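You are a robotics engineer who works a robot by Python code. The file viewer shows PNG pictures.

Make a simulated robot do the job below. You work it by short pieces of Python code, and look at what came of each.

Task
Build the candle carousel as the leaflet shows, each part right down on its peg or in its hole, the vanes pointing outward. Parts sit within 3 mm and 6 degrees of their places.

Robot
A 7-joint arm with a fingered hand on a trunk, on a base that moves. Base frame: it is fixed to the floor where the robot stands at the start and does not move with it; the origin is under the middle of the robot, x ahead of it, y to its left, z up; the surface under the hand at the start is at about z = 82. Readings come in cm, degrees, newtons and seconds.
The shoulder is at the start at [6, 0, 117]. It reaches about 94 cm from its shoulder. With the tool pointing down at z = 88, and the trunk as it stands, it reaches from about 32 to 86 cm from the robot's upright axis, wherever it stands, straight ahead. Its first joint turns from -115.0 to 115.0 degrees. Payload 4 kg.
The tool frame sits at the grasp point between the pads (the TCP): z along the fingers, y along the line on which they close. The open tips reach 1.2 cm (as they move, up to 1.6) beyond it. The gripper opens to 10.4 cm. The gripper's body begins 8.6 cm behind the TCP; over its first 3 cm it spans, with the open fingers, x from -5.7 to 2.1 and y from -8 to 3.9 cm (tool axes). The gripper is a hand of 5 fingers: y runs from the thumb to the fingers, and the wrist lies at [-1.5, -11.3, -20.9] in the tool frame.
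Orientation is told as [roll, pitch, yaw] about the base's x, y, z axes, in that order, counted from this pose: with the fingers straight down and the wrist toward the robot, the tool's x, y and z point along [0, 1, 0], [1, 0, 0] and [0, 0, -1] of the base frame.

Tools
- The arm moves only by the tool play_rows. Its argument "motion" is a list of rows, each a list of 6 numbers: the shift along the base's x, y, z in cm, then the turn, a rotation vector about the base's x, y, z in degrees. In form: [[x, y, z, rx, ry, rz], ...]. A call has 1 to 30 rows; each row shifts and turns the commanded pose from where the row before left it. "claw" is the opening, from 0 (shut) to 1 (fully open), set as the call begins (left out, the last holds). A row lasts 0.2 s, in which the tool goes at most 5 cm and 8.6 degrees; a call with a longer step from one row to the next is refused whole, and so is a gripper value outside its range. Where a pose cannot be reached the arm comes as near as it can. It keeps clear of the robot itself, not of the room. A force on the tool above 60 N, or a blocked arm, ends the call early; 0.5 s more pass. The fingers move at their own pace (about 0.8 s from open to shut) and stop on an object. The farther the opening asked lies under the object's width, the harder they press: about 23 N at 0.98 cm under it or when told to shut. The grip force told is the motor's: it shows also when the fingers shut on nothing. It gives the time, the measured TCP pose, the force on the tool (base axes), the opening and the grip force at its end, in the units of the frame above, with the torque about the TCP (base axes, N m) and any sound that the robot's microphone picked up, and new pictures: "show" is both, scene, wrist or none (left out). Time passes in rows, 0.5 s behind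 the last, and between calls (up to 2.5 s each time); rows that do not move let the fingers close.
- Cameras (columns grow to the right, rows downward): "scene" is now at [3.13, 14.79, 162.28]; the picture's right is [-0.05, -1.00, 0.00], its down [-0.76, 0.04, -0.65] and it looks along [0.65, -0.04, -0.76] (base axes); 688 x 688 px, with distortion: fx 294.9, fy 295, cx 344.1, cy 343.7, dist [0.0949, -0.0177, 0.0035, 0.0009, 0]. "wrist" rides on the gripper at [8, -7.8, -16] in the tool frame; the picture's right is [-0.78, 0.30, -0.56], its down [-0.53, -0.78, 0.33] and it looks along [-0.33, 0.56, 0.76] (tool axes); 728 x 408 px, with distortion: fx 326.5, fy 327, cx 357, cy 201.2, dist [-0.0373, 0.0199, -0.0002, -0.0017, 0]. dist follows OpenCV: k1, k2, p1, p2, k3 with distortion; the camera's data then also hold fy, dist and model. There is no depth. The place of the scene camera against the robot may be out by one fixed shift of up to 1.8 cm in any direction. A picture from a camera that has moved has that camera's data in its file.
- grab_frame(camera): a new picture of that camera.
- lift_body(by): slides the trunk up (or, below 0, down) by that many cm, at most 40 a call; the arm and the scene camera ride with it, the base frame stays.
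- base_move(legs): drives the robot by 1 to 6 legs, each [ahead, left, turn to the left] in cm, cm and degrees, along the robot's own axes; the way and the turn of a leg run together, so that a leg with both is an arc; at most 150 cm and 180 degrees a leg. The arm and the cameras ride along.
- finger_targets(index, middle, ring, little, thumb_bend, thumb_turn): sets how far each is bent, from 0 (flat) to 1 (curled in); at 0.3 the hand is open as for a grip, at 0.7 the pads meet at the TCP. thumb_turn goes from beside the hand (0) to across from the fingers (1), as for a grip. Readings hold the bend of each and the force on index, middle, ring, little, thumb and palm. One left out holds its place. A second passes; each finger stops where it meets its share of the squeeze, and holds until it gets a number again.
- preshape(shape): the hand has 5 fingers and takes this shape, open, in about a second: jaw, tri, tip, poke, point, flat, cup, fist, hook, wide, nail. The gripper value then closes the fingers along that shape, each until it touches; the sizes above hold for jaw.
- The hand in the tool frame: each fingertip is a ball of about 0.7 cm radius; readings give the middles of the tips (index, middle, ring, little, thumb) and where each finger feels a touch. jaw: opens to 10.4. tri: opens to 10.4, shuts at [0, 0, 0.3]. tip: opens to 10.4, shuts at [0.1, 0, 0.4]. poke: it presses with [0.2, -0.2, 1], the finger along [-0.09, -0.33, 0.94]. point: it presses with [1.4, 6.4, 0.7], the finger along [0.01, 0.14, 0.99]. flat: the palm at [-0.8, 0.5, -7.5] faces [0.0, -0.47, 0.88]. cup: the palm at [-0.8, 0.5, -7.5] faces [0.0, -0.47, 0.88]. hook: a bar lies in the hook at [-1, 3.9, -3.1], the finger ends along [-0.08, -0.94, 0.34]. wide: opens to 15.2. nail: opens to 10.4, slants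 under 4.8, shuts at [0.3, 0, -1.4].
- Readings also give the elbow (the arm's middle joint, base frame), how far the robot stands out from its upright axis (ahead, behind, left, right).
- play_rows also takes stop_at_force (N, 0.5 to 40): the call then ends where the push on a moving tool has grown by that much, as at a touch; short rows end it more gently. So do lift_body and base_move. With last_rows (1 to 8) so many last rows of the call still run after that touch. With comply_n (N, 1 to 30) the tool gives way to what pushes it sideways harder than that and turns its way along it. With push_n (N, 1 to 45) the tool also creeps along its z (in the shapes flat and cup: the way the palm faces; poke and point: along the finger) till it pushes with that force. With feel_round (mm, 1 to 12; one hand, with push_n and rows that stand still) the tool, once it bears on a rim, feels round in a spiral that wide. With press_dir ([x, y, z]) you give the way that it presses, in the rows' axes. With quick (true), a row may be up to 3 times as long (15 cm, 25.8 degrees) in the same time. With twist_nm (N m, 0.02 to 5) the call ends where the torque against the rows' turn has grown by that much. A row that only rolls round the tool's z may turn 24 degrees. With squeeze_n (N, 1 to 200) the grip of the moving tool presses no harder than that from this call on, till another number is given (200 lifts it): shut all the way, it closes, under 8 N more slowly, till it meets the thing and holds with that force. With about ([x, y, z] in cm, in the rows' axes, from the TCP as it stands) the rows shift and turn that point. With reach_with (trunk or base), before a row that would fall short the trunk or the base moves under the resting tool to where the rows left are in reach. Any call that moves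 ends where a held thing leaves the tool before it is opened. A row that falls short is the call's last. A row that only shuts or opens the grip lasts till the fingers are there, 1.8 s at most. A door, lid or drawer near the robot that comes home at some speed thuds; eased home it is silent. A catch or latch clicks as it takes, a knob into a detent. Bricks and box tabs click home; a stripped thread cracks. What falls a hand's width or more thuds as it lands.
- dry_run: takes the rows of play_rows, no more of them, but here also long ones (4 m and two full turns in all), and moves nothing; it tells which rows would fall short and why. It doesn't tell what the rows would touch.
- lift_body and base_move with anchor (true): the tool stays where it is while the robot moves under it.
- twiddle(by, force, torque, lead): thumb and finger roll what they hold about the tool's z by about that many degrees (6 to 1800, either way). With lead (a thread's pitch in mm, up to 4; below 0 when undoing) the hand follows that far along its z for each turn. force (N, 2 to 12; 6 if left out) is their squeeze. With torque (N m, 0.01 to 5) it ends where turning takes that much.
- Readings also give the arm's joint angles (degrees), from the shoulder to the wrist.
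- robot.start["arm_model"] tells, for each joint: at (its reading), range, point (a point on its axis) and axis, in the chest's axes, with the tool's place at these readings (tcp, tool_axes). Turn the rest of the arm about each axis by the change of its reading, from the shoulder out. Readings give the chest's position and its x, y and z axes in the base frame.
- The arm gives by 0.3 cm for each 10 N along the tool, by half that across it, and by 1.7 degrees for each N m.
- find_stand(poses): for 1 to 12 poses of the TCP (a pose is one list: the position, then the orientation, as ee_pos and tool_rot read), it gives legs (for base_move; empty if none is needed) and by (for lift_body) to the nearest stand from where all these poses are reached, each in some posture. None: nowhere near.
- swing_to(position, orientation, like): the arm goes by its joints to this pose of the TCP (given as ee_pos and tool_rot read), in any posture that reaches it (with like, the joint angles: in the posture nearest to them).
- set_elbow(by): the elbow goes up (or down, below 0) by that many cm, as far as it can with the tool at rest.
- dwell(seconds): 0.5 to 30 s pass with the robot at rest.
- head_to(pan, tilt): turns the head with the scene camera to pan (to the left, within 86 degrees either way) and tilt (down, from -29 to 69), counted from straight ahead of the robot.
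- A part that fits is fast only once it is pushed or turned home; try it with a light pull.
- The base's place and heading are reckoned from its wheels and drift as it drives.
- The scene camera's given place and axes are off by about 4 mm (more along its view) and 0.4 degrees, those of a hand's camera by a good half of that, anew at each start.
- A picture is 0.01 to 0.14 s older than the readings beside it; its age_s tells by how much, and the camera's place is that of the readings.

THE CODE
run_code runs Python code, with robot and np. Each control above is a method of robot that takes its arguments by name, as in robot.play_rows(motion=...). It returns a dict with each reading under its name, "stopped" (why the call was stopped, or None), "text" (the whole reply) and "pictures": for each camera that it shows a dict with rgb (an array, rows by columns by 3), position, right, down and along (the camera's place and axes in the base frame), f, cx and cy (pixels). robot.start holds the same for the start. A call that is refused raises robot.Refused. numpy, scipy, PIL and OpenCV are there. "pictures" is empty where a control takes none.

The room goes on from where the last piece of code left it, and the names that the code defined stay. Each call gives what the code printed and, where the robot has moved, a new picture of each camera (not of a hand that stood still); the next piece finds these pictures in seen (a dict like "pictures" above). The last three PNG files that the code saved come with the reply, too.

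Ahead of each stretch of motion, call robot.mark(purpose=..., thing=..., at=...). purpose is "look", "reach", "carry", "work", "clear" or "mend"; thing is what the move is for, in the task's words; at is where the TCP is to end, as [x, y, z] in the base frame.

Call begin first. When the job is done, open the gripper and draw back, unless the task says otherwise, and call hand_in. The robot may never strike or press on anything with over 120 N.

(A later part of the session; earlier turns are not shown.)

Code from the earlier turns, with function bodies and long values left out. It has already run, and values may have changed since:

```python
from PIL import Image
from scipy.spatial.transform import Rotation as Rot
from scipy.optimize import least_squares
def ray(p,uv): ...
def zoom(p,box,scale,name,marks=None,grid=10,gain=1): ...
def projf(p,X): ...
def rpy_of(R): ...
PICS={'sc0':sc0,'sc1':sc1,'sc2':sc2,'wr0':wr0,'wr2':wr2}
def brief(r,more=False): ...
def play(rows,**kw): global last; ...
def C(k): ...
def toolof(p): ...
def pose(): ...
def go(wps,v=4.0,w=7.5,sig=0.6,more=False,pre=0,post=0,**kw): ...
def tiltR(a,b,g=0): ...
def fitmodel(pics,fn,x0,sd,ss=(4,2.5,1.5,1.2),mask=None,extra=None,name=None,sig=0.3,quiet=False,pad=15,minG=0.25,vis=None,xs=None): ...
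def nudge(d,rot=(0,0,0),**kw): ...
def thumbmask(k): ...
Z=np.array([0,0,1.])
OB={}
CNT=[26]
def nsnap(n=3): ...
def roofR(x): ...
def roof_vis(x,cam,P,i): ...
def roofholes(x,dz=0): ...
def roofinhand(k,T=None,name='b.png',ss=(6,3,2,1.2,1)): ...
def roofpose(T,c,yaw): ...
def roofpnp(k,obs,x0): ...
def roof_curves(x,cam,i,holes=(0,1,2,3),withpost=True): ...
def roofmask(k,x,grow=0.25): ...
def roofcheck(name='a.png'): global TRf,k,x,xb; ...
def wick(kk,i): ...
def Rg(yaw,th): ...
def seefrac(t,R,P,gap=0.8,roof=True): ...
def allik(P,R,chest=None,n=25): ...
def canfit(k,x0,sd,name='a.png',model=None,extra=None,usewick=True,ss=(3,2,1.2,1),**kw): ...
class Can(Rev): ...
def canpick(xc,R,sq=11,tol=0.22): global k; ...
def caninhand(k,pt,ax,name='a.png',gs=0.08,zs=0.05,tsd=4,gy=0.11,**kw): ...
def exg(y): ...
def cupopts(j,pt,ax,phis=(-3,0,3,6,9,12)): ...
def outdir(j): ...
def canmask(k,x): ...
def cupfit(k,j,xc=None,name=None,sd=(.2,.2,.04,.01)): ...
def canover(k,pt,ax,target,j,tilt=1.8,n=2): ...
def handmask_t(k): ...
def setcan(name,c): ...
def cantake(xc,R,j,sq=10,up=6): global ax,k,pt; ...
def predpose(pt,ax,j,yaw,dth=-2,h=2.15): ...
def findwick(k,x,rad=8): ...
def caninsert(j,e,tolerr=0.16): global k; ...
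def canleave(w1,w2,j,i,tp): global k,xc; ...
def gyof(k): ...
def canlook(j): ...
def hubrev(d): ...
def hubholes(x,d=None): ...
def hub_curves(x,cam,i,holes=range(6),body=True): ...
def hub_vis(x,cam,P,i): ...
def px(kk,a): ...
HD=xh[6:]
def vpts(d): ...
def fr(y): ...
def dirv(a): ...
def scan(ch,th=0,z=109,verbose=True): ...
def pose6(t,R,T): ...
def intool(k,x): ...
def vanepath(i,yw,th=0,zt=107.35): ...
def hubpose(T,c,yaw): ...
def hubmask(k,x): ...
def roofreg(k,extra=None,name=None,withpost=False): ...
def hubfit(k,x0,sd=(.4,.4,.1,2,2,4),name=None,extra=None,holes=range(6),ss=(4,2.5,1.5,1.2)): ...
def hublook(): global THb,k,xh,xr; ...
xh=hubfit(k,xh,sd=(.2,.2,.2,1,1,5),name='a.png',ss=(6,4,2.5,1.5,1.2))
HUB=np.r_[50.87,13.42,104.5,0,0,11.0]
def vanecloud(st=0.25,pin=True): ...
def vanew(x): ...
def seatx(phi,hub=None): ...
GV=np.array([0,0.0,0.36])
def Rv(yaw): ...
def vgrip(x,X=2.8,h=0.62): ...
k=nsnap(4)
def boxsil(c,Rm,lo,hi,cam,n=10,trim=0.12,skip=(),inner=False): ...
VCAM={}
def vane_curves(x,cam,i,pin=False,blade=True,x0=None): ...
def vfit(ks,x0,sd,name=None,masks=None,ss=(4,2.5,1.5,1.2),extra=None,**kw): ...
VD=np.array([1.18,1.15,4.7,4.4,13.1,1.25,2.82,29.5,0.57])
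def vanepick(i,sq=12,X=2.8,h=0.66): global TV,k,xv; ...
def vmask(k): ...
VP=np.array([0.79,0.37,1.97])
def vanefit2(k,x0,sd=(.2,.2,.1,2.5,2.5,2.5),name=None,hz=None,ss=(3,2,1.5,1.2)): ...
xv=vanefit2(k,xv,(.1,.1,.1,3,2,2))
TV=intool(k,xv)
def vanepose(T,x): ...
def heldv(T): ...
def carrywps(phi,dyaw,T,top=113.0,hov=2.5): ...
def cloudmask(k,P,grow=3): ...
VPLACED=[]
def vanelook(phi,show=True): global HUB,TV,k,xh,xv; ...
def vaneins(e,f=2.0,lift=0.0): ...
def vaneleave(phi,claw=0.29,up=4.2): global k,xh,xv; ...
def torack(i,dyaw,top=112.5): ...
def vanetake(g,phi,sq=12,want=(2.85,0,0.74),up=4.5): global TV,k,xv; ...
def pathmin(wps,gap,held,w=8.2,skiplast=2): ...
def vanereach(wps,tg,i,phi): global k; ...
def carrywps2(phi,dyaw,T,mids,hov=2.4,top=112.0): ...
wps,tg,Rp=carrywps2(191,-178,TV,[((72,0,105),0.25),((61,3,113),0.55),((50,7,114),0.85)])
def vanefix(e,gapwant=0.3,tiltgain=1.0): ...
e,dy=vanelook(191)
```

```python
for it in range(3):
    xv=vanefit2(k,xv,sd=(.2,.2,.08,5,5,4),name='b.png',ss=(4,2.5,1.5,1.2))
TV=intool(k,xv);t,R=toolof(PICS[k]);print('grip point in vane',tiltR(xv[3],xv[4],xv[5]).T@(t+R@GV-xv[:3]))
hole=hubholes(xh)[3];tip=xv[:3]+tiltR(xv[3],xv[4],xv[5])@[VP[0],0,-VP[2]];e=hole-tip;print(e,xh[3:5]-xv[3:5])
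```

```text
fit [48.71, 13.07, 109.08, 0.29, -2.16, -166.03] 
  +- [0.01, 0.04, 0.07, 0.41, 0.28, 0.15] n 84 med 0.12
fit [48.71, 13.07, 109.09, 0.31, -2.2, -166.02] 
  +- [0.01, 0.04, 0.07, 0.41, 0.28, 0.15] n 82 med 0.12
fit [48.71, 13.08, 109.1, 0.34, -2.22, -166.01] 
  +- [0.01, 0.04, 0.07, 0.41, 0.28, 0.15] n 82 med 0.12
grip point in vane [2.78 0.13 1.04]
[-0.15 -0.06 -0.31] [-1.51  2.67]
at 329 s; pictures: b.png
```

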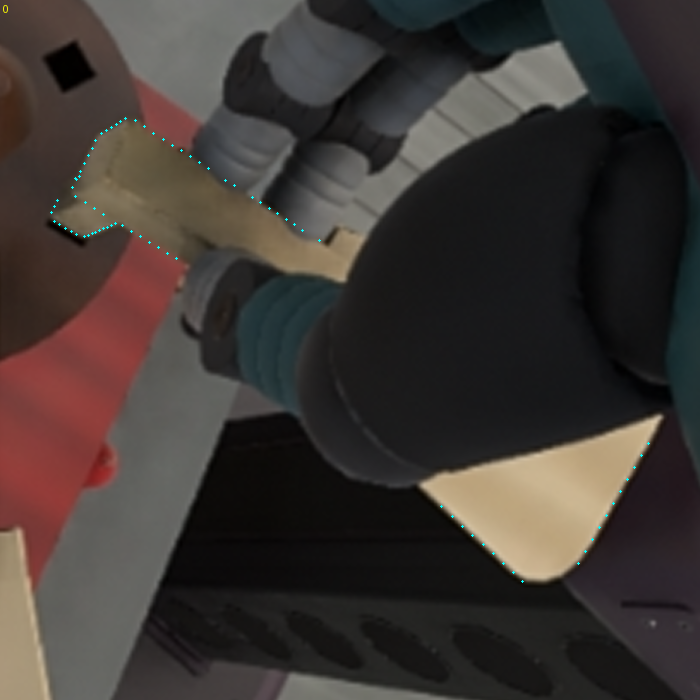

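```python
def vanelook(phi,show=True):
    global k,xv,xh,TV,HUB
    k=nsnap(4);t,R=toolof(PICS[k]);xv=pose6(t,R,TV)
    for it in range(2): xv=vanefit2(k,xv,sd=(.2,.2,.06,4,4,3),ss=(4,2.5,1.5,1.2))
    TV=intool(k,xv);print('grip point in vane',tiltR(xv[3],xv[4],xv[5]).T@(t+R@GV-xv[:3]))
    m=cloudmask(k,np.concatenate([vanew(xv)]+[vanew(seatx(a+HUB[5]-11)) for a in VPLACED]),grow=2.5)
    xh=hubfit(k,HUB,sd=(.2,.2,.12,1.5,1.5,3),extra=m,name='b.png' if show else None,ss=(5,3,2,1.2,1))
    j=int(round((phi-11)/60))%6;hole=hubholes(xh)[j];Rm=tiltR(xv[3],xv[4],xv[5]);tip=xv[:3]+Rm@[VP[0],0,-VP[2]]
    e=hole-tip;dy=(xh[5]+60*j-xv[5]+180)%360-180;print('ERR',e,'radial/tang',round(e@dirv(phi),3),round(e@dirv(phi+90),3),'yaw',round(dy,1),'tilt hub-vane',xh[3:5]-xv[3:5])
    HUB[5]=xh[5]
    if show:
        p=C(k);Q=tiltR(xh[3],xh[4],xh[5]+60*j);sq=np.array([[a,b,0] for a in(-1,1) for b in(-1,1)])
        mk=projf(p,np.r_[tip+sq*VP[1]@Rm.T,hole+sq*HD[7]@Q.T]);u=projf(p,tip)[0];b=(int(u[0]-28),int(u[1]-35),int(u[0]+32),int(u[1]+25))
        a=zoom(PICS[k],b,12,'a.png',gain=1.6);c=zoom(PICS[k],b,12,'a.png',marks=mk,gain=1.6);W=Image.new('RGB',(a.width*2,a.height));W.paste(a,(0,0));W.paste(c,(a.width,0));W.save('a.png')
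    return e,dy
vanefix(e,0.28,0.75)
e,dy=vanelook(191)
if np.linalg.norm(e[:2])<0.17 and -0.6<e[2]<-0.05:
    left=vaneins(e);e,dy=vanelook(191)
```

```text
nudge asked [-0.03  0.01  0.05] moved [ 0.19 -0.03  0.03] [ -0.54  -1.94 -74.51] [0.1, -1.1, -0.4]
fit [48.85, 13.02, 109.02, -1.02, -0.07, -166.03] 
  +- [0.01, 0.03, 0.05, 0.41, 0.24, 0.14] n 84 med 0.15
fit [48.85, 13.02, 109.03, -1.06, -0.11, -166.01] 
  +- [0.01, 0.03, 0.05, 0.41, 0.24, 0.14] n 84 med 0.15
grip point in vane [2.79 0.13 1.02]
fit [51.04, 13.47, 104.63, -1.16, -0.84, 13.15] 
  +- [0.01, 0.02, 0.03, 0.43, 0.27, 0.2] n 116 med 0.19
ERR [-0.01  0.03 -0.29] radial/tang 0.0 -0.034 yaw -0.8 tilt hub-vane [-0.11 -0.73]
time_s 331.6 | stopped stopped in row 8: the force on the tool changed by as much as was asked; the commanded pose now lies on the row's line, as far along as the tool got | ee_pos [45.94, 12.31, 109.42] | tool_rot [-0.7, -1.8, -74.4] | wrist_force [0.2, 0.5, 0.4] | moment [0.04, 0.02, -0.01] | finger_gap 0.73 | grasp_force 12.0 | finger forces [4.4, 6.2, 0.1, 0.0, 10.8, 0.0] | joint angles [-54.2, 17.1, 8.0, 109.5, -27.4, 85.3, 147.0]
tips [[0.91, 0.92, 0.49], [-0.76, 0.85, 0.43], [-2.52, -0.45, -6.52], [-3.72, -0.41, -7.13], [-0.02, -1.3, 0.27]]
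   > touch: [[0.91, 0.44, 0.23], [-0.78, 0.38, 0.34], -, -, [0.02, -0.76, 0.3]]
   > joints allow a turn about the tool's z of: [100.0, -110.0]
   > stopped in row 8: the force on the tool changed by as much as was asked; the commanded pose now lies on the row's line, as far along as the tool got
moved [-0.21  0.08 -1.01] left 1.25
fit [48.65, 13.03, 108.01, -0.72, -1.23, -166.44] 
  +- [0.01, 0.03, 0.06, 0.4, 0.24, 0.14] n 82 med 0.11
fit [48.65, 13.03, 108.01, -0.71, -1.23, -166.44] 
  +- [0.01, 0.03, 0.06, 0.4, 0.24, 0.14] n 82 med 0.11
grip point in vane [2.75 0.08 1.08]
fit [50.94, 13.48, 104.6, -0.49, -1.98, 13.4] 
  +- [0.01, 0.02, 0.03, 0.45, 0.26, 0.24] n 110 med 0.20
ERR [ 0.02 -0.02  0.64] radial/tang -0.019 0.02 yaw -0.2 tilt hub-vane [ 0.22 -0.75]
at 332 s; pictures: scene, wrist, b.png, a.png
```

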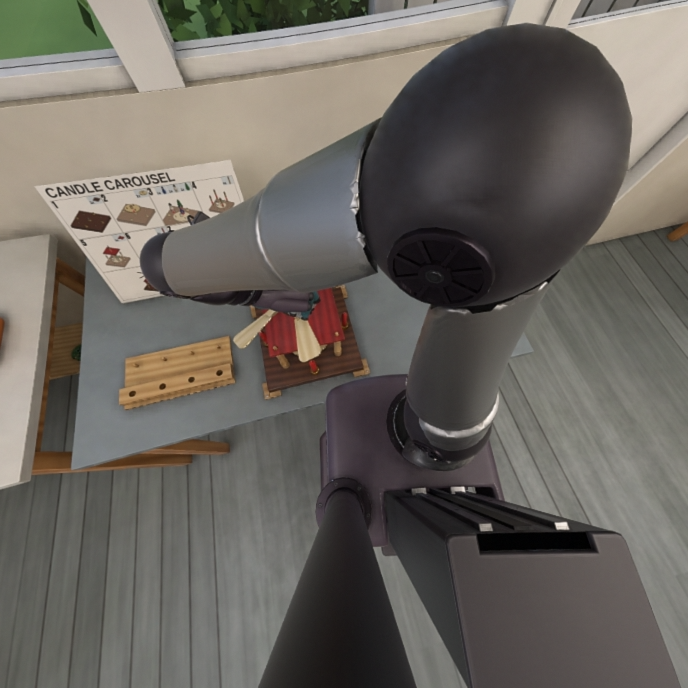

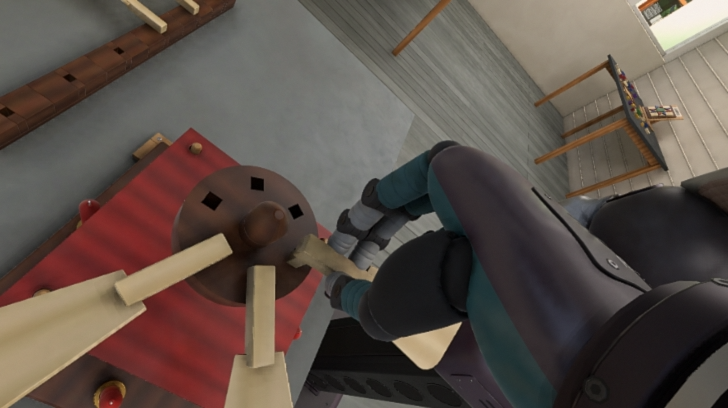

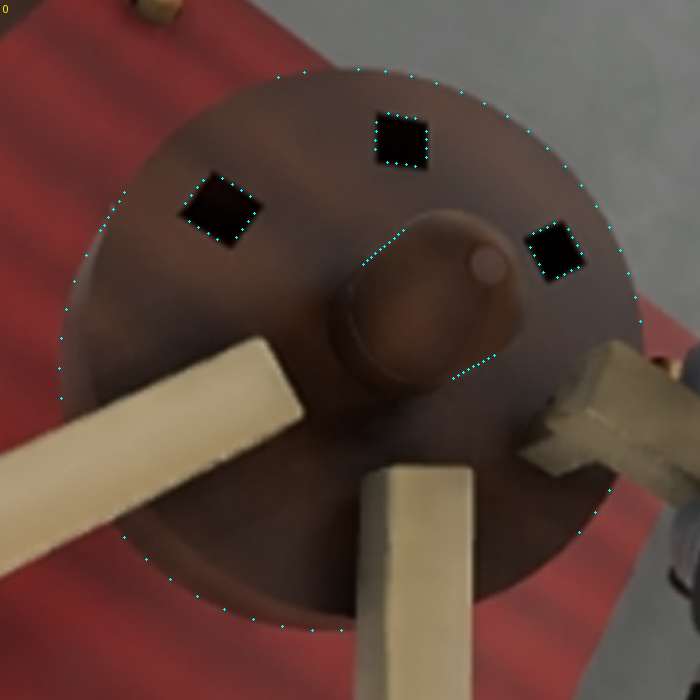

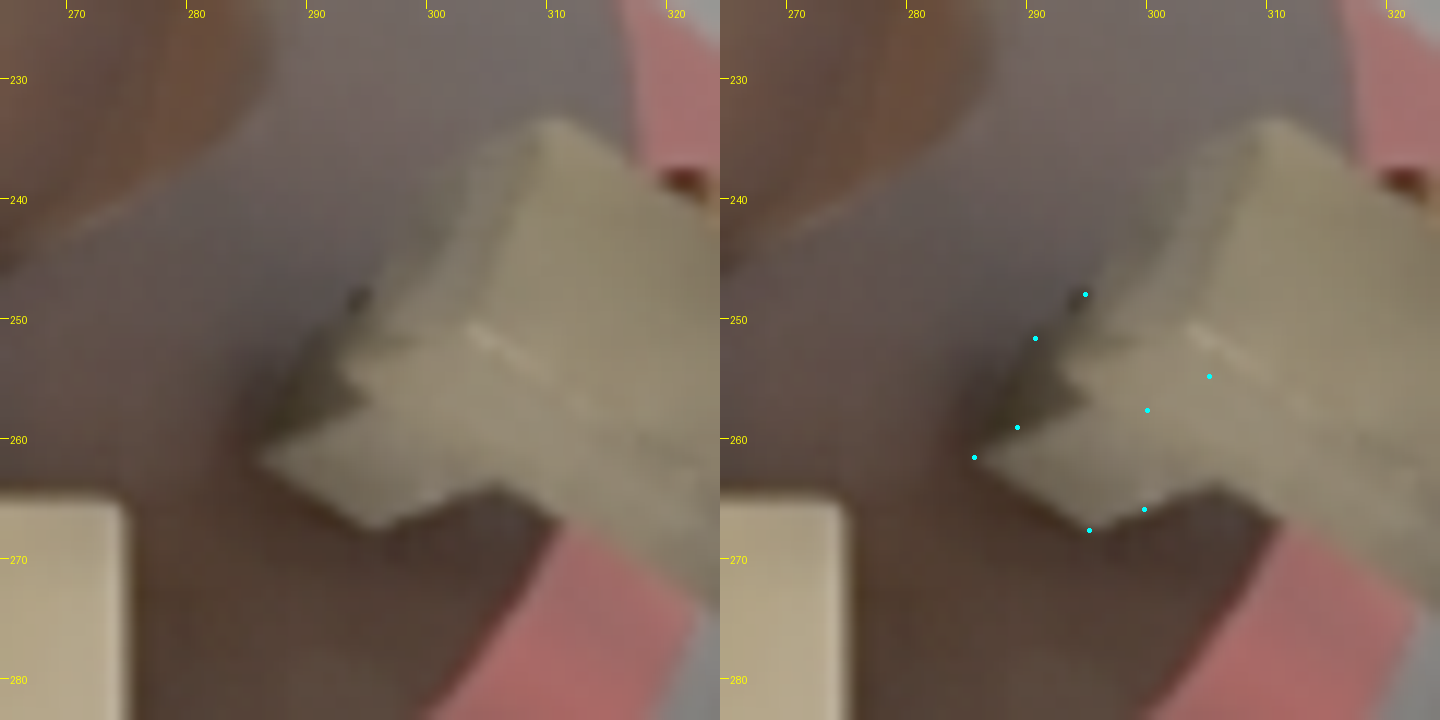

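```python
t,R=toolof(PICS[k]);hole=hubholes(xh)[3];nh=tiltR(xh[3],xh[4])[:,2]
def exc(y):
    Rm=tiltR(y[3],y[4],y[5]);tip=y[:3]+Rm@[y[15],0,-y[17]];g=Rm.T@(t+R@GV-y[:3])
    return np.r_[((tip-hole)@nh)/0.03,(g[2]-0.85)/0.2]
ys=np.r_[xv+[0,0,0.25,0,0,0],VD,0.79,0.37,1.55];cam=C(k)['position'];ys[:3]=xv[:3]+(cam-xv[:3])*0.25/(cam[2]-xv[2])
for it in range(3):
    VCAM['x']=ys[:6]
    ys=fitmodel([C(k)],lambda y,c,i:vane_curves(y,c,i,pin=True),ys,np.r_[.3,.3,.3,5,5,4,[.002]*9,.02,.015,.4],mask=[thumbmask(k)],name='a.png',ss=(3,2,1.5,1.2),extra=exc,quiet=True)
    Rm=tiltR(*ys[3:6]);tip=ys[:3]+Rm@[ys[15],0,-ys[17]]
    print(np.round(ys[:6],2),np.round(ys[15:],2),'ERR',hole-tip,'grip',Rm.T@(t+R@GV-ys[:3]))
print([ (kk,np.round(PICS[kk]['tcp'],1).tolist()) for kk in ['w%d'%i for i in range(108,CNT[0]+1)]])
```

```text
[  48.66   13.05  108.05   -0.67   -1.34 -166.37] [0.8  0.37 1.36] ERR [ 0.04 -0.04 -0.  ] grip [2.76 0.09 1.06]
[  48.66   13.03  108.02   -0.5    -1.2  -166.42] [0.8  0.37 1.33] ERR [ 0.04 -0.03 -0.  ] grip [2.76 0.08 1.08]
[  48.66   13.04  108.02   -0.59   -1.23 -166.42] [0.8  0.37 1.34] ERR [ 0.04 -0.03 -0.  ] grip [2.76 0.08 1.07]
[('w108', [77.5, 13.2, 88.8]), ('w109', [77.6, 13.1, 86.0]), ('w110', [77.3, 13.2, 90.1]), ('w111', [52.4, 18.0, 110.3]), ('w112', [52.4, 18.2, 110.1]), ('w113', [52.5, 18.2, 107.6]), ('w114', [52.5, 18.4, 111.8]), ('w115', [78.7, 6.1, 88.8]), ('w116', [78.7, 6.1, 85.7]), ('w117', [78.8, 6.2, 90.1]), ('w118', [47.4, 17.1, 110.0]), ('w119', [47.2, 17.1, 107.6]), ('w120', [47.4, 17.1, 112.3]), ('w121', [80.1, -0.8, 88.8]), ('w122', [80.1, -0.6, 86.1]), ('w123', [79.9, -0.7, 90.3]), ('w124', [46.0, 12.2, 110.3]), ('w125', [46.0, 12.4, 110.5]), ('w126', [45.9, 12.4, 110.5]), ('w127', [45.9, 12.3, 109.4])]
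at 332 s; pictures: a.png
```

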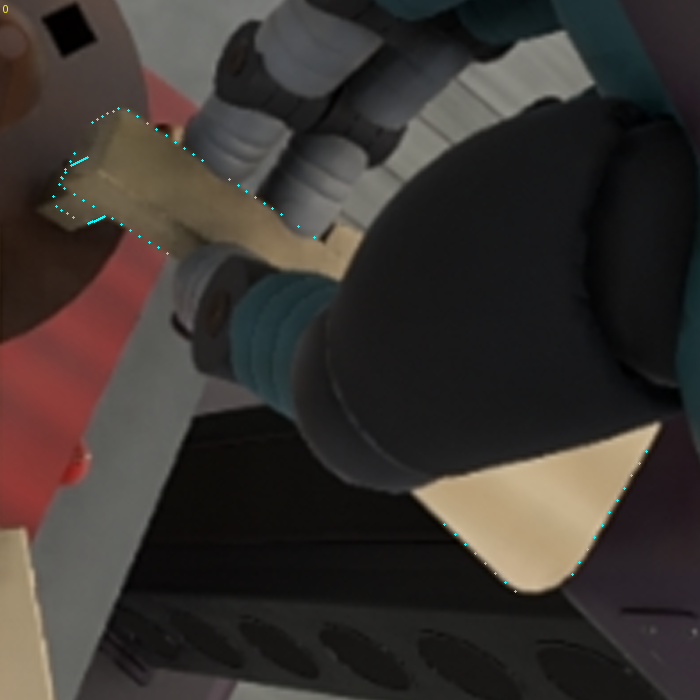

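```python
def vanefit3(k,x0,g0,gsd=(.12,.12,.08),name=None,extra=None,ss=(4,2.5,1.5,1.2),tsd=6,quiet=False):
    t,R=toolof(PICS[k]);VCAM['x']=np.array(x0)
    def ex(y):
        g=tiltR(y[3],y[4],y[5]).T@(t+R@GV-y[:3]);return np.r_[(g-g0)/gsd,extra(y) if extra else []]
    x=fitmodel([C(k)],lambda y,c,i:vane_curves(y,c,i,pin=True),x0,[1,1,1,tsd,tsd,4],mask=[thumbmask(k)],name=name,ss=ss,extra=ex,quiet=quiet)
    return x
def gripof(k,x):
    t,R=toolof(PICS[k]);return tiltR(x[3],x[4],x[5]).T@(t+R@GV-x[:3])
def pnp(k,pts,x0,g0,gsd=(.15,.15,.1)):
    p=C(k)
    def f(y):
        Rm=tiltR(*y[3:6]);r=[(projf(p,y[:3]+Rm@P)[0]-u)/0.5 for P,u in pts]
        return np.r_[np.concatenate(r),(gripof(k,y)-g0)/gsd]
    o=least_squares(f,x0);print('pnp',np.round(o.x,2),'res',np.round(o.fun,1));return o.x
w,h=VD[:2];a,b,L=VP
pts=[([0,w/2,h],(310.0,232.6)),([0,-w/2,h],(303.3,250.5)),([0,-w/2,0],(292.0,254.2)),([0,w/2,0],(299.3,237.5)),([a-b,-b,-L],(285.5,261.7)),([a+b,-b,-L],(295.5,267.7))]
g0=np.array([2.8,0.15,0.8])
x1=pnp(k,pts,xv,g0)
for it in range(2): x1=vanefit3(k,x1,g0,name='a.png')
def tipof(x): return x[:3]+tiltR(*x[3:6])@[VP[0],0,-VP[2]]
print('grip',gripof(k,x1),'ERR',hole-tipof(x1),xh[3:5]-x1[3:5])
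x2=vanefit3(k,x1,g0,gsd=(.2,.2,.3),extra=lambda y:[((tipof(y)-hole)@nh-0.03)/0.03],name='b.png')
x2=vanefit3(k,x2,g0,gsd=(.2,.2,.3),extra=lambda y:[((tipof(y)-hole)@nh-0.03)/0.03],name='b.png')
print('grip',gripof(k,x2),'ERR',hole-tipof(x2),xh[3:5]-x2[3:5])
```

```text
pnp [  48.72   13.2   108.31    0.22   -1.59 -162.73] res [-0.1 -1.1 -1.7 -0.   1.4  1.7  1.8 -0.4 -0.7  0.5 -0.6 -0.6  0.4 -0.8  0.2]
fit [48.7, 13.19, 108.3, -1.1, -2.24, -165.9] 
  +- [0.01, 0.04, 0.07, 0.43, 0.31, 0.16] n 84 med 0.21
fit [48.7, 13.19, 108.29, -1.1, -2.24, -165.91] 
  +- [0.01, 0.04, 0.07, 0.43, 0.31, 0.16] n 84 med 0.20
grip [2.83 0.2  0.84] ERR [-0.06 -0.16  0.37] [0.61 0.26]
fit [48.73, 13.38, 108.7, -1.06, -3.68, -165.29] 
  +- [0.01, 0.02, 0.03, 0.44, 0.19, 0.11] n 85 med 0.26
fit [48.73, 13.38, 108.7, -1.15, -3.7, -165.28] 
  +- [0.01, 0.02, 0.03, 0.44, 0.19, 0.11] n 84 med 0.25
grip [2.91 0.34 0.51] ERR [-0.15 -0.34 -0.02] [0.66 1.72]
at 332 s; pictures: a.png, b.png
```

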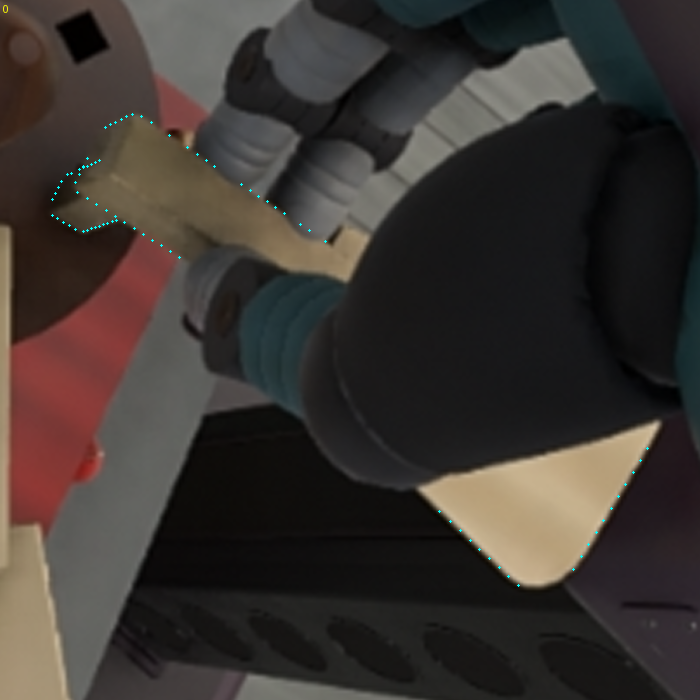

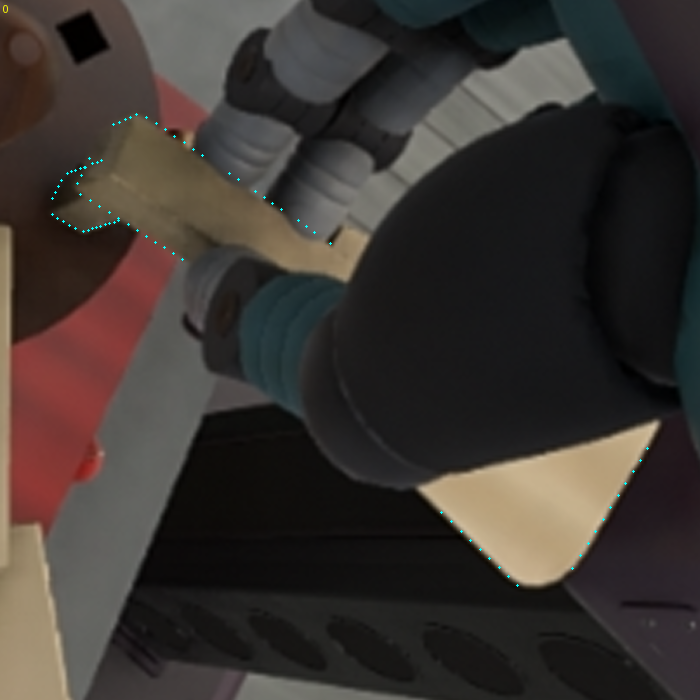

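```python
def onplane(k,uv,P0,n):
    o,d=ray(C(k),uv);return o+d*((P0-o)@n)/(d@n)
Q=tiltR(xh[3],xh[4],xh[5]+180)
A=onplane(k,(285.5,261.7),hole,nh);B=onplane(k,(295.5,267.7),hole,nh)
print('tip corners in hole frame',Q.T@(A-hole),Q.T@(B-hole))
cen=(A+B)/2+Q[:,1]*0.37;print('ERR',hole-cen)
q=dict(PICS[k]);a=q['rgb'].astype(float);q['rgb']=np.clip((a-25)*3.0,0,255).astype(np.uint8)
zoom(q,(272,228,322,278),20,'a.png',grid=5)
```

```text
tip corners in hole frame [-0.54 -0.67 -0.  ] [ 0.2  -0.65  0.  ]
ERR [-0.1  -0.32 -0.  ]
at 332 s; pictures: a.png
```

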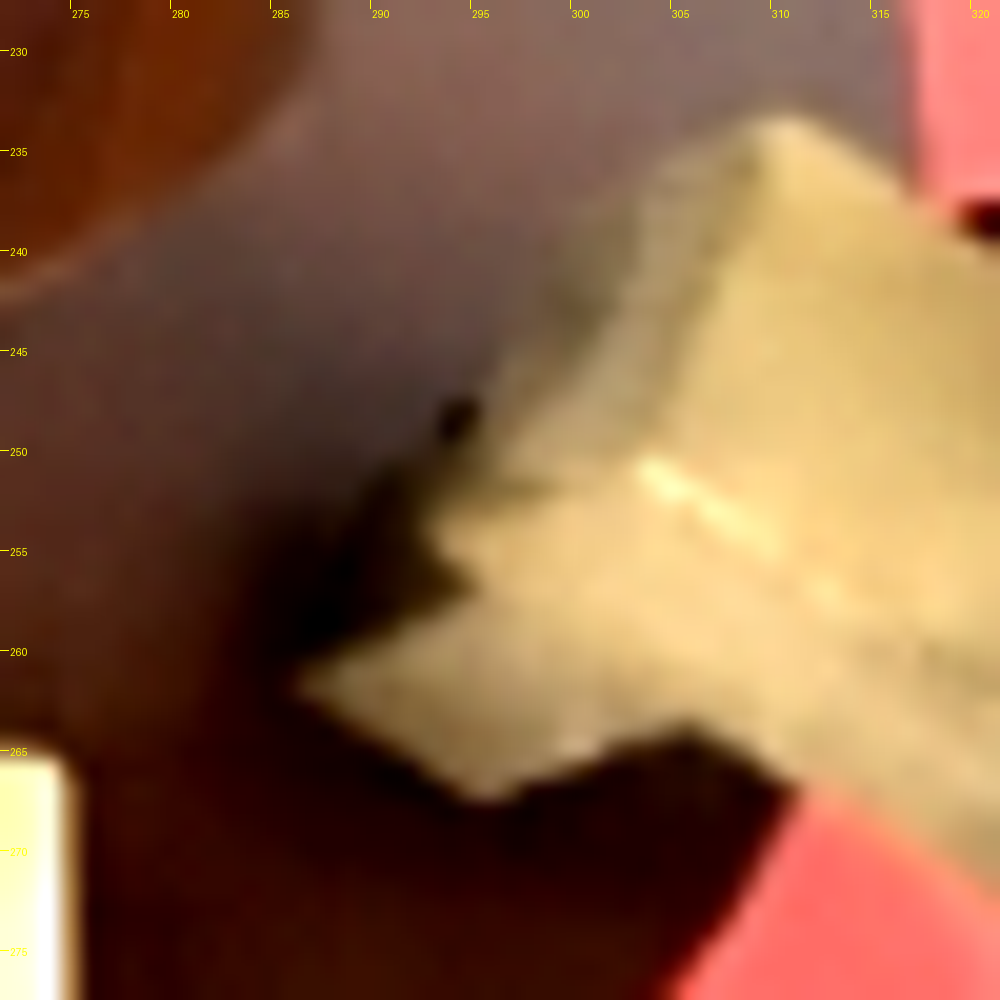

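```python
TV=intool(k,x2);G0=gripof(k,x2);xv=x2
def vanelook(phi,show=True,gsd=(.1,.1,.03)):
    global k,xv,xh,TV,HUB
    k=nsnap(4);t,R=toolof(PICS[k]);xv=pose6(t,R,TV)
    for it in range(2): xv=vanefit3(k,xv,G0,gsd=gsd,quiet=it==0)
    TV=intool(k,xv);print('grip point in vane',gripof(k,xv))
    m=cloudmask(k,np.concatenate([vanew(xv)]+[vanew(seatx(a+HUB[5]-11)) for a in VPLACED]),grow=2.5)
    x0=HUB.copy()
    for it in range(2): xh=hubfit(k,x0,sd=(.2,.2,.12,1.5,1.5,3),extra=m,name='b.png' if show else None,ss=(5,3,2,1.2,1) if it==0 else (2,1.2,1));x0=np.r_[xh[:2],HUB[2],xh[3:]]
    j=int(round((phi-11)/60))%6;hole=hubholes(xh)[j];Rm=tiltR(xv[3],xv[4],xv[5]);tip=xv[:3]+Rm@[VP[0],0,-VP[2]]
    e=hole-tip;dy=(xh[5]+60*j-xv[5]+180)%360-180;print('ERR',e,'radial/tang',round(e@dirv(phi),3),round(e@dirv(phi+90),3),'yaw',round(dy,1),'tilt hub-vane',xh[3:5]-xv[3:5])
    HUB[5]=xh[5]
    if show:
        p=C(k);Q=tiltR(xh[3],xh[4],xh[5]+60*j);sq=np.array([[a,b,0] for a in(-1,1) for b in(-1,1)])
        mk=projf(p,np.r_[tip+sq*VP[1]@Rm.T,hole+sq*HD[7]@Q.T]);u=projf(p,tip)[0];b=(int(u[0]-28),int(u[1]-35),int(u[0]+32),int(u[1]+25))
        a=zoom(PICS[k],b,12,'a.png',gain=1.6);c=zoom(PICS[k],b,12,'a.png',marks=mk,gain=1.6);W=Image.new('RGB',(a.width*2,a.height));W.paste(a,(0,0));W.paste(c,(a.width,0));W.save('a.png')
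    return e,dy
t0,_=pose();r=play([[0,0,0.18,0,0,0],[-0.11,-0.32,0,0,0,0]]);brief(r,True);print(pose()[0]-t0)
e,dy=vanelook(191)
```

```text
time_s 332.4 | stopped None | ee_pos [45.96, 12.2, 109.68] | tool_rot [-0.7, -1.8, -74.5] | wrist_force [0.6, 0.2, -0.2] | moment [0.01, 0.02, 0.0] | finger_gap 0.73 | grasp_force 12.1 | finger forces [4.5, 6.2, 0.0, 0.1, 10.7, 0.1] | joint angles [-54.1, 16.5, 7.9, 109.9, -27.4, 85.4, 146.8]
tips [[0.91, 0.92, 0.49], [-0.76, 0.85, 0.43], [-2.52, -0.45, -6.52], [-3.72, -0.41, -7.13], [-0.02, -1.3, 0.27]]
   > touch: [[0.85, 0.36, 0.4], [-0.82, 0.35, 0.43], -, -, [0.0, -0.82, 0.4]]
   > joints allow a turn about the tool's z of: [100.0, -110.0]
[ 0.12 -0.33  0.29]
fit [48.89, 13.06, 108.92, -2.35, -2.87, -165.53] 
  +- [0.01, 0.02, 0.03, 0.41, 0.19, 0.12] n 85 med 0.25
grip point in vane [2.96 0.36 0.52]
fit [51.11, 13.47, 104.71, -1.11, -1.14, 13.37] 
  +- [0.01, 0.02, 0.03, 0.46, 0.27, 0.22] n 109 med 0.20
fit [51.11, 13.46, 104.71, -1.29, -1.22, 13.36] 
  +- [0.01, 0.02, 0.03, 0.44, 0.27, 0.21] n 109 med 0.21
ERR [-0.08  0.03 -0.1 ] radial/tang 0.075 -0.049 yaw -1.1 tilt hub-vane [1.06 1.65]
at 332 s; pictures: scene, wrist, b.png, a.png
```

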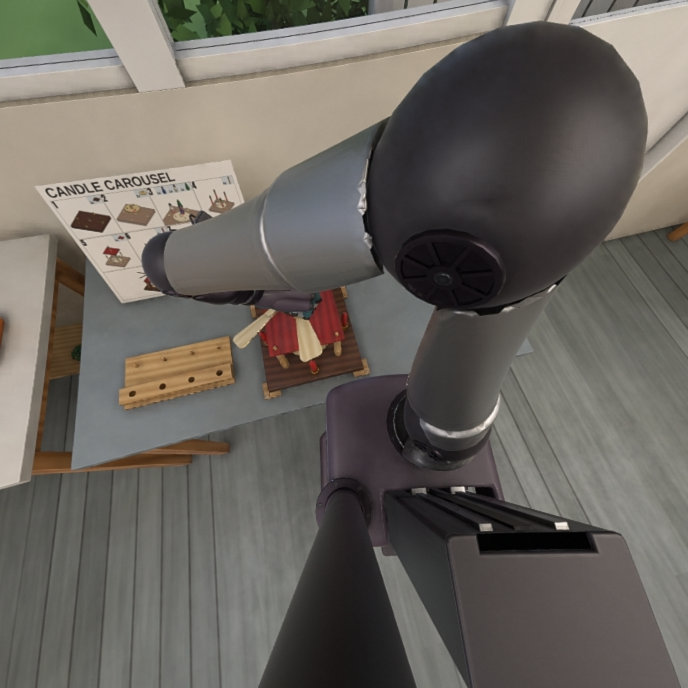

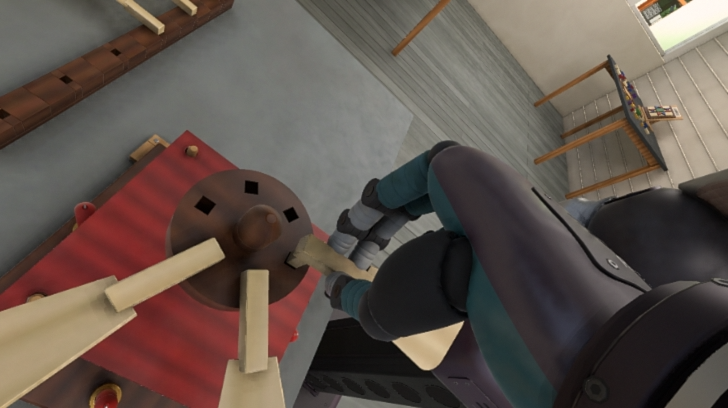

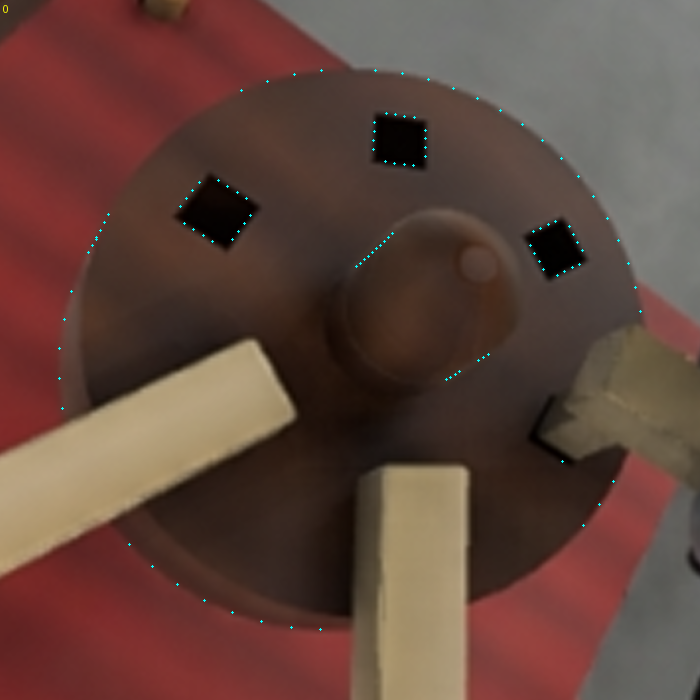

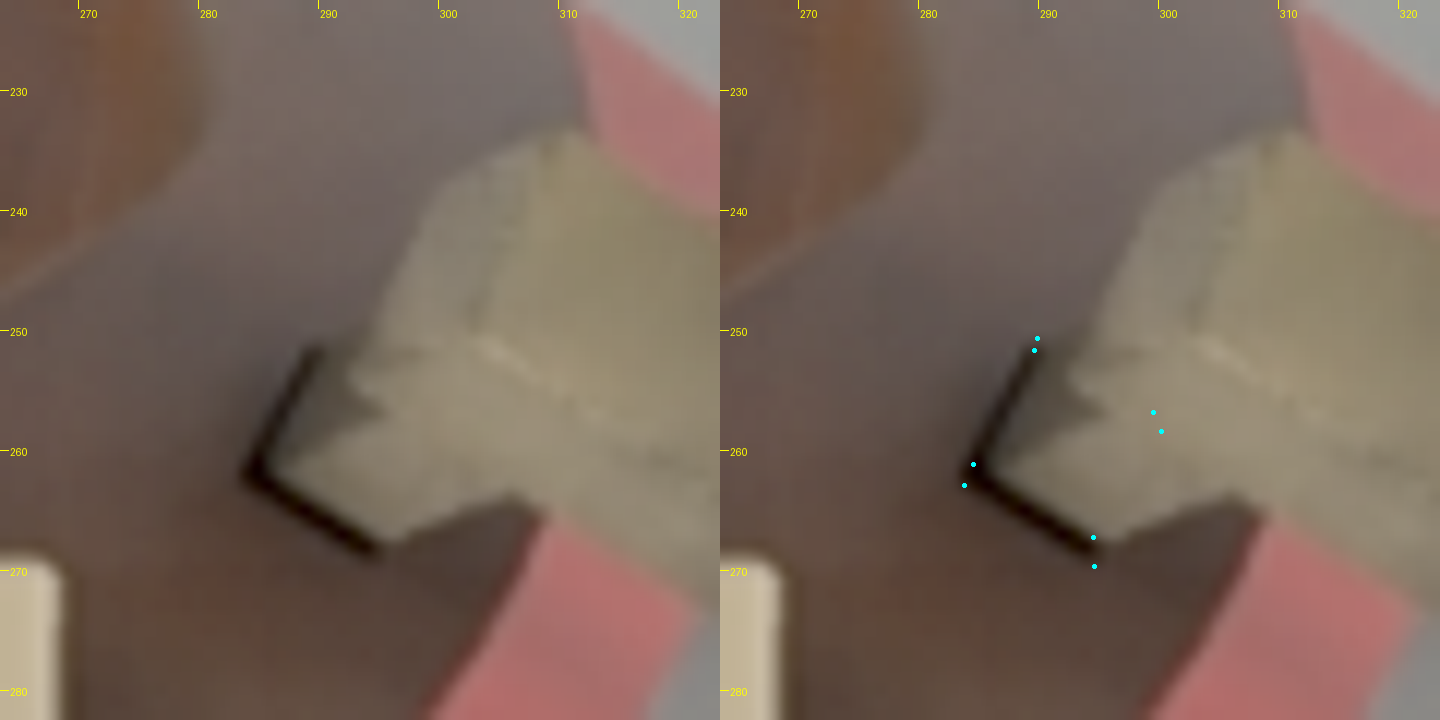

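```python
import inspect
e,dy=vanelook(191)
```

```text
fit [48.89, 13.06, 108.92, -2.37, -2.88, -165.52] 
  +- [0.01, 0.02, 0.03, 0.41, 0.19, 0.12] n 85 med 0.24
grip point in vane [2.96 0.36 0.52]
fit [51.11, 13.47, 104.7, -1.03, -0.95, 13.28] 
  +- [0.01, 0.02, 0.03, 0.46, 0.27, 0.21] n 111 med 0.19
fit [51.11, 13.47, 104.71, -1.22, -1.11, 13.32] 
  +- [0.01, 0.02, 0.03, 0.44, 0.27, 0.21] n 110 med 0.20
ERR [-0.08  0.04 -0.09] radial/tang 0.071 -0.052 yaw -1.2 tilt hub-vane [1.15 1.77]
at 332 s; pictures: b.png, a.png
```

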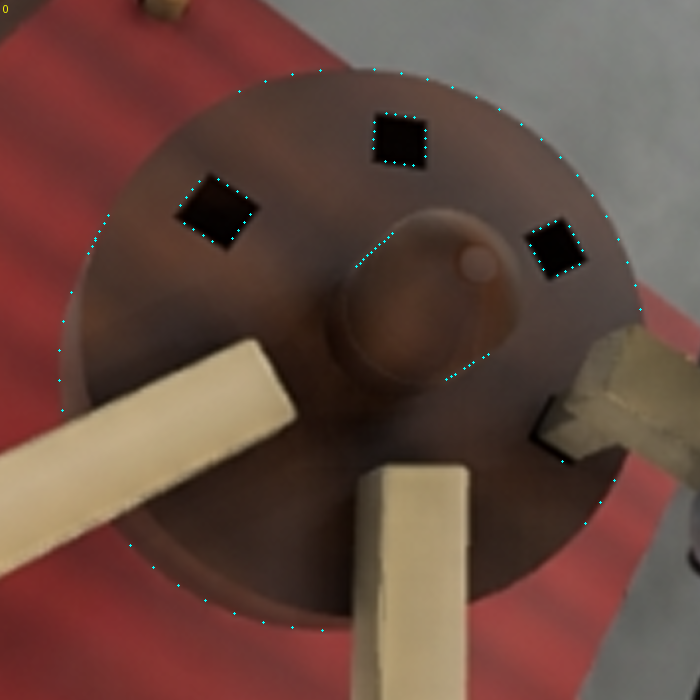

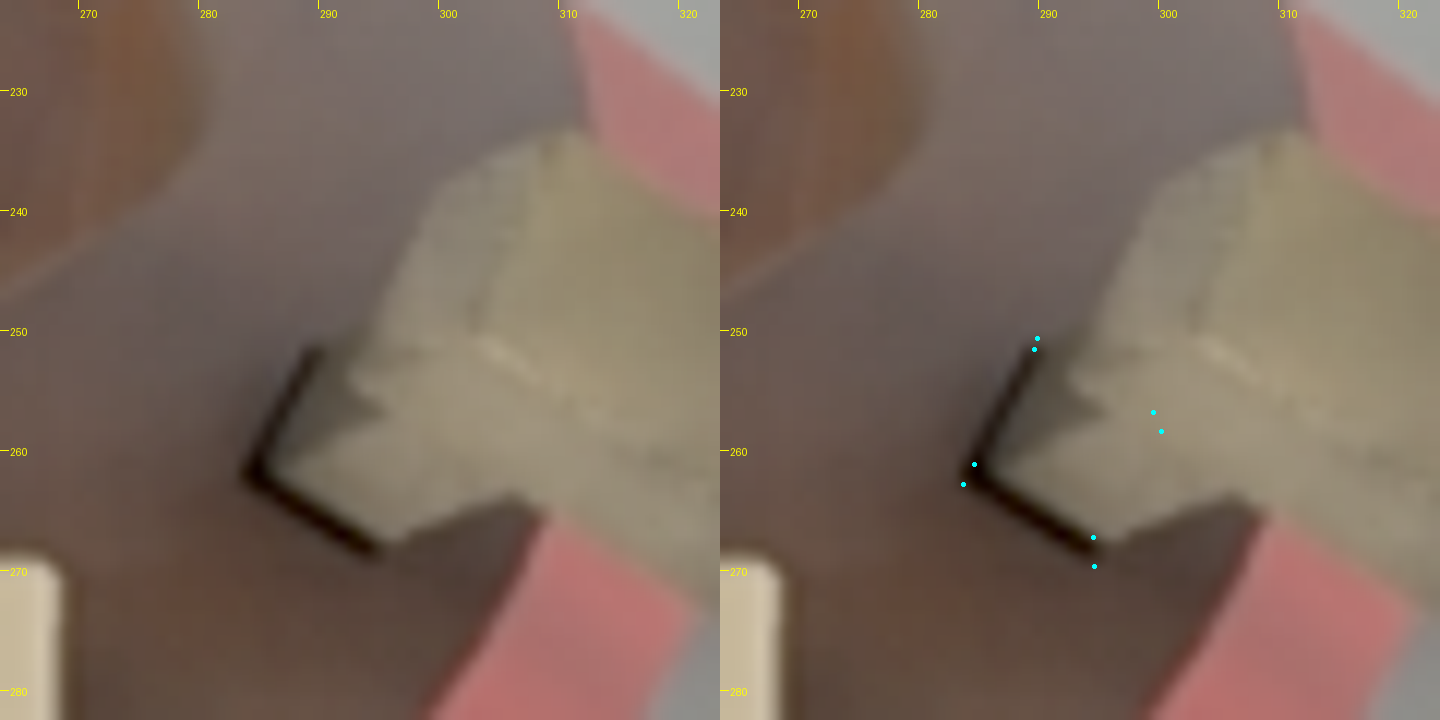

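```python
left=vaneins(np.array([-0.02,0.0,-0.12]))
e,dy=vanelook(191)
```

```text
time_s 335.2 | stopped stopped in row 11: the force on the tool changed by as much as was asked; the commanded pose now lies on the row's line, as far along as the tool got | ee_pos [45.74, 12.06, 107.74] | tool_rot [-0.7, -1.8, -74.4] | wrist_force [-0.4, 0.7, 1.2] | moment [0.0, -0.02, 0.02] | finger_gap 0.73 | grasp_force 11.9 | finger forces [4.9, 6.2, 0.1, 0.1, 10.9, 0.0] | joint angles [-54.4, 18.4, 7.9, 111.2, -27.7, 82.7, 148.5]
tips [[0.91, 0.92, 0.49], [-0.76, 0.85, 0.43], [-2.52, -0.45, -6.52], [-3.72, -0.41, -7.13], [-0.02, -1.3, 0.27]]
   > touch: [[0.86, 0.34, 0.39], [-0.75, 0.34, 0.44], -, -, [0.03, -0.78, 0.25]]
   > joints allow a turn about the tool's z of: [100.0, -100.0]
   > stopped in row 11: the force on the tool changed by as much as was asked; the commanded pose now lies on the row's line, as far along as the tool got
moved [-0.23  0.03 -1.87] left 0.22
fit [48.7, 13.02, 107.11, -4.34, -4.78, -166.36] 
  +- [0.01, 0.02, 0.03, 0.5, 0.2, 0.12] n 77 med 0.19
grip point in vane [2.96 0.33 0.51]
fit [50.92, 13.49, 104.71, -0.08, -2.26, 13.76] 
  +- [0.01, 0.02, 0.03, 0.42, 0.24, 0.23] n 109 med 0.21
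fit [50.92, 13.49, 104.72, -0.13, -2.4, 13.76] 
  +- [0.01, 0.02, 0.03, 0.43, 0.24, 0.23] n 111 med 0.20
ERR [-0.18  0.1   1.65] radial/tang 0.158 -0.133 yaw 0.1 tilt hub-vane [4.2  2.38]
at 335 s; pictures: scene, wrist, b.png, a.png
```

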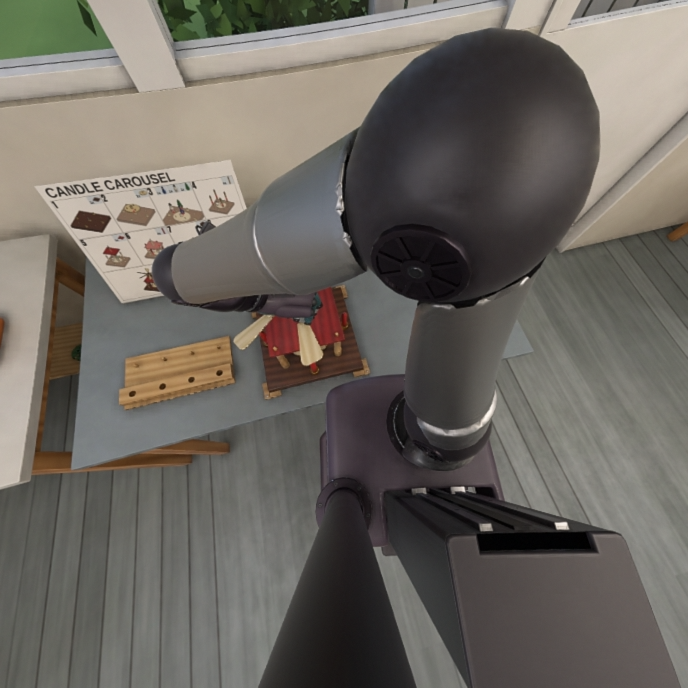

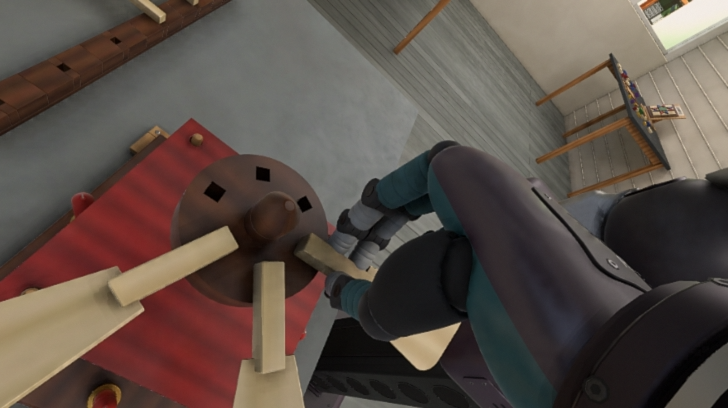

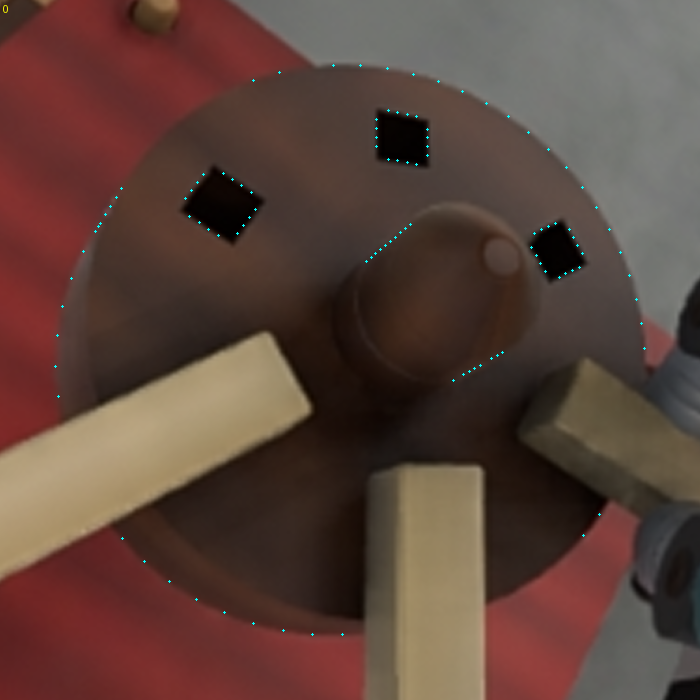

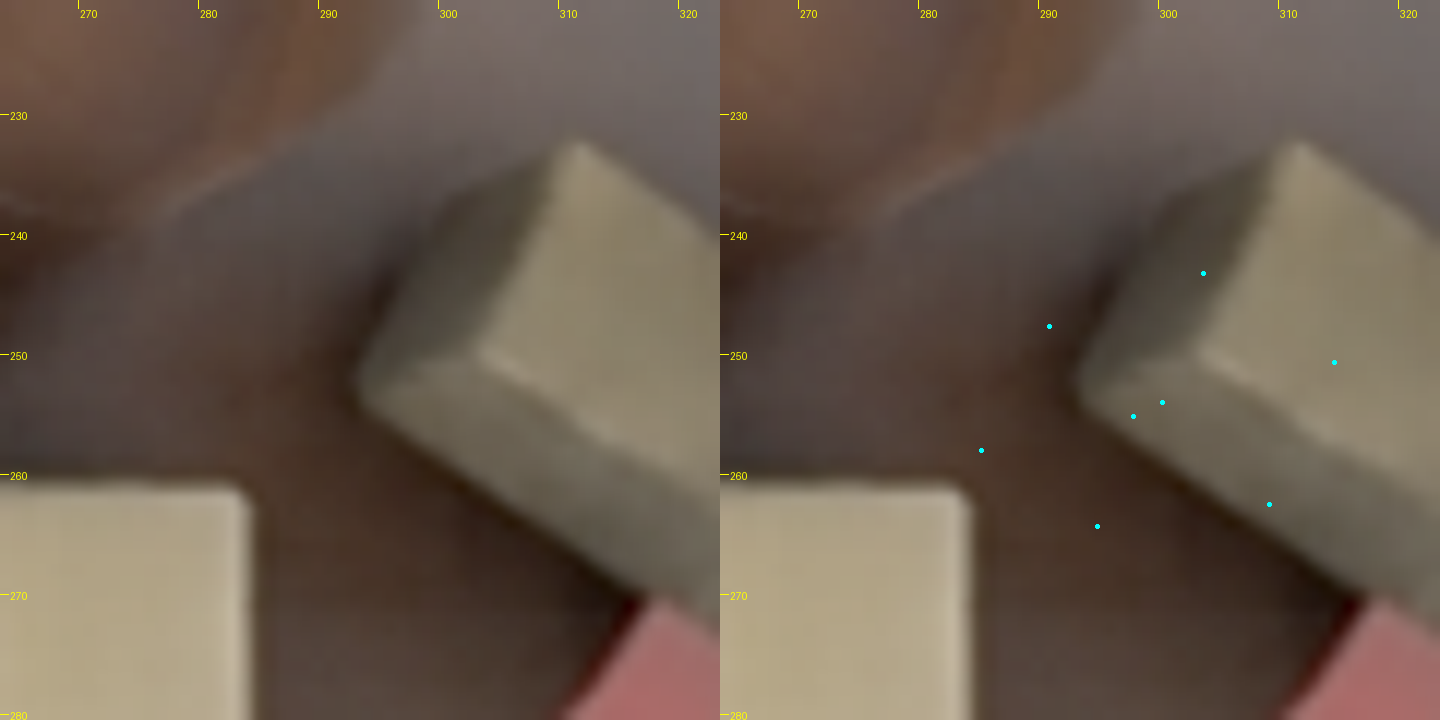

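```python
t0,_=pose()
r=play([[0.03,0,-0.15,0,0,0]]*2,stop_at_force=2.5);brief(r,True)
print(pose()[0]-t0)
e,dy=vanelook(191)
```

```text
time_s 336.3 | stopped stopped in row 2: the force on the tool changed by as much as was asked; the commanded pose now lies on the row's line, as far along as the tool got | ee_pos [45.79, 12.03, 107.72] | tool_rot [-0.7, -1.8, -74.5] | wrist_force [0.4, 0.2, 1.5] | moment [0.0, -0.02, 0.02] | finger_gap 0.73 | grasp_force 11.5 | finger forces [4.9, 6.2, 0.1, 0.0, 11.0, 0.0] | joint angles [-54.3, 18.4, 7.9, 111.2, -27.7, 82.6, 148.5]
tips [[0.91, 0.92, 0.49], [-0.76, 0.85, 0.43], [-2.52, -0.45, -6.52], [-3.72, -0.41, -7.13], [-0.02, -1.3, 0.27]]
   > touch: [[0.87, 0.4, 0.38], [-0.8, 0.36, 0.34], -, -, [-0.06, -0.76, 0.23]]
   > joints allow a turn about the tool's z of: [100.0, -100.0]
   > stopped in row 2: the force on the tool changed by as much as was asked; the commanded pose now lies on the row's line, as far along as the tool got
[-0.14 -0.04 -0.18]
fit [48.57, 12.97, 106.94, -5.22, -5.1, -166.38] 
  +- [0.01, 0.02, 0.03, 0.63, 0.22, 0.13] n 77 med 0.21
grip point in vane [2.96 0.33 0.51]
fit [50.78, 13.49, 104.57, 0.09, -2.28, 13.87] 
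  +- [0.01, 0.02, 0.03, 0.43, 0.23, 0.24] n 109 med 0.19
fit [50.79, 13.49, 104.58, 0.07, -2.46, 13.93] 
  +- [0.01, 0.02, 0.03, 0.43, 0.24, 0.25] n 110 med 0.18
ERR [-0.2   0.16  1.68] radial/tang 0.164 -0.192 yaw 0.3 tilt hub-vane [5.29 2.64]
at 336 s; pictures: scene, wrist, b.png, a.png
```

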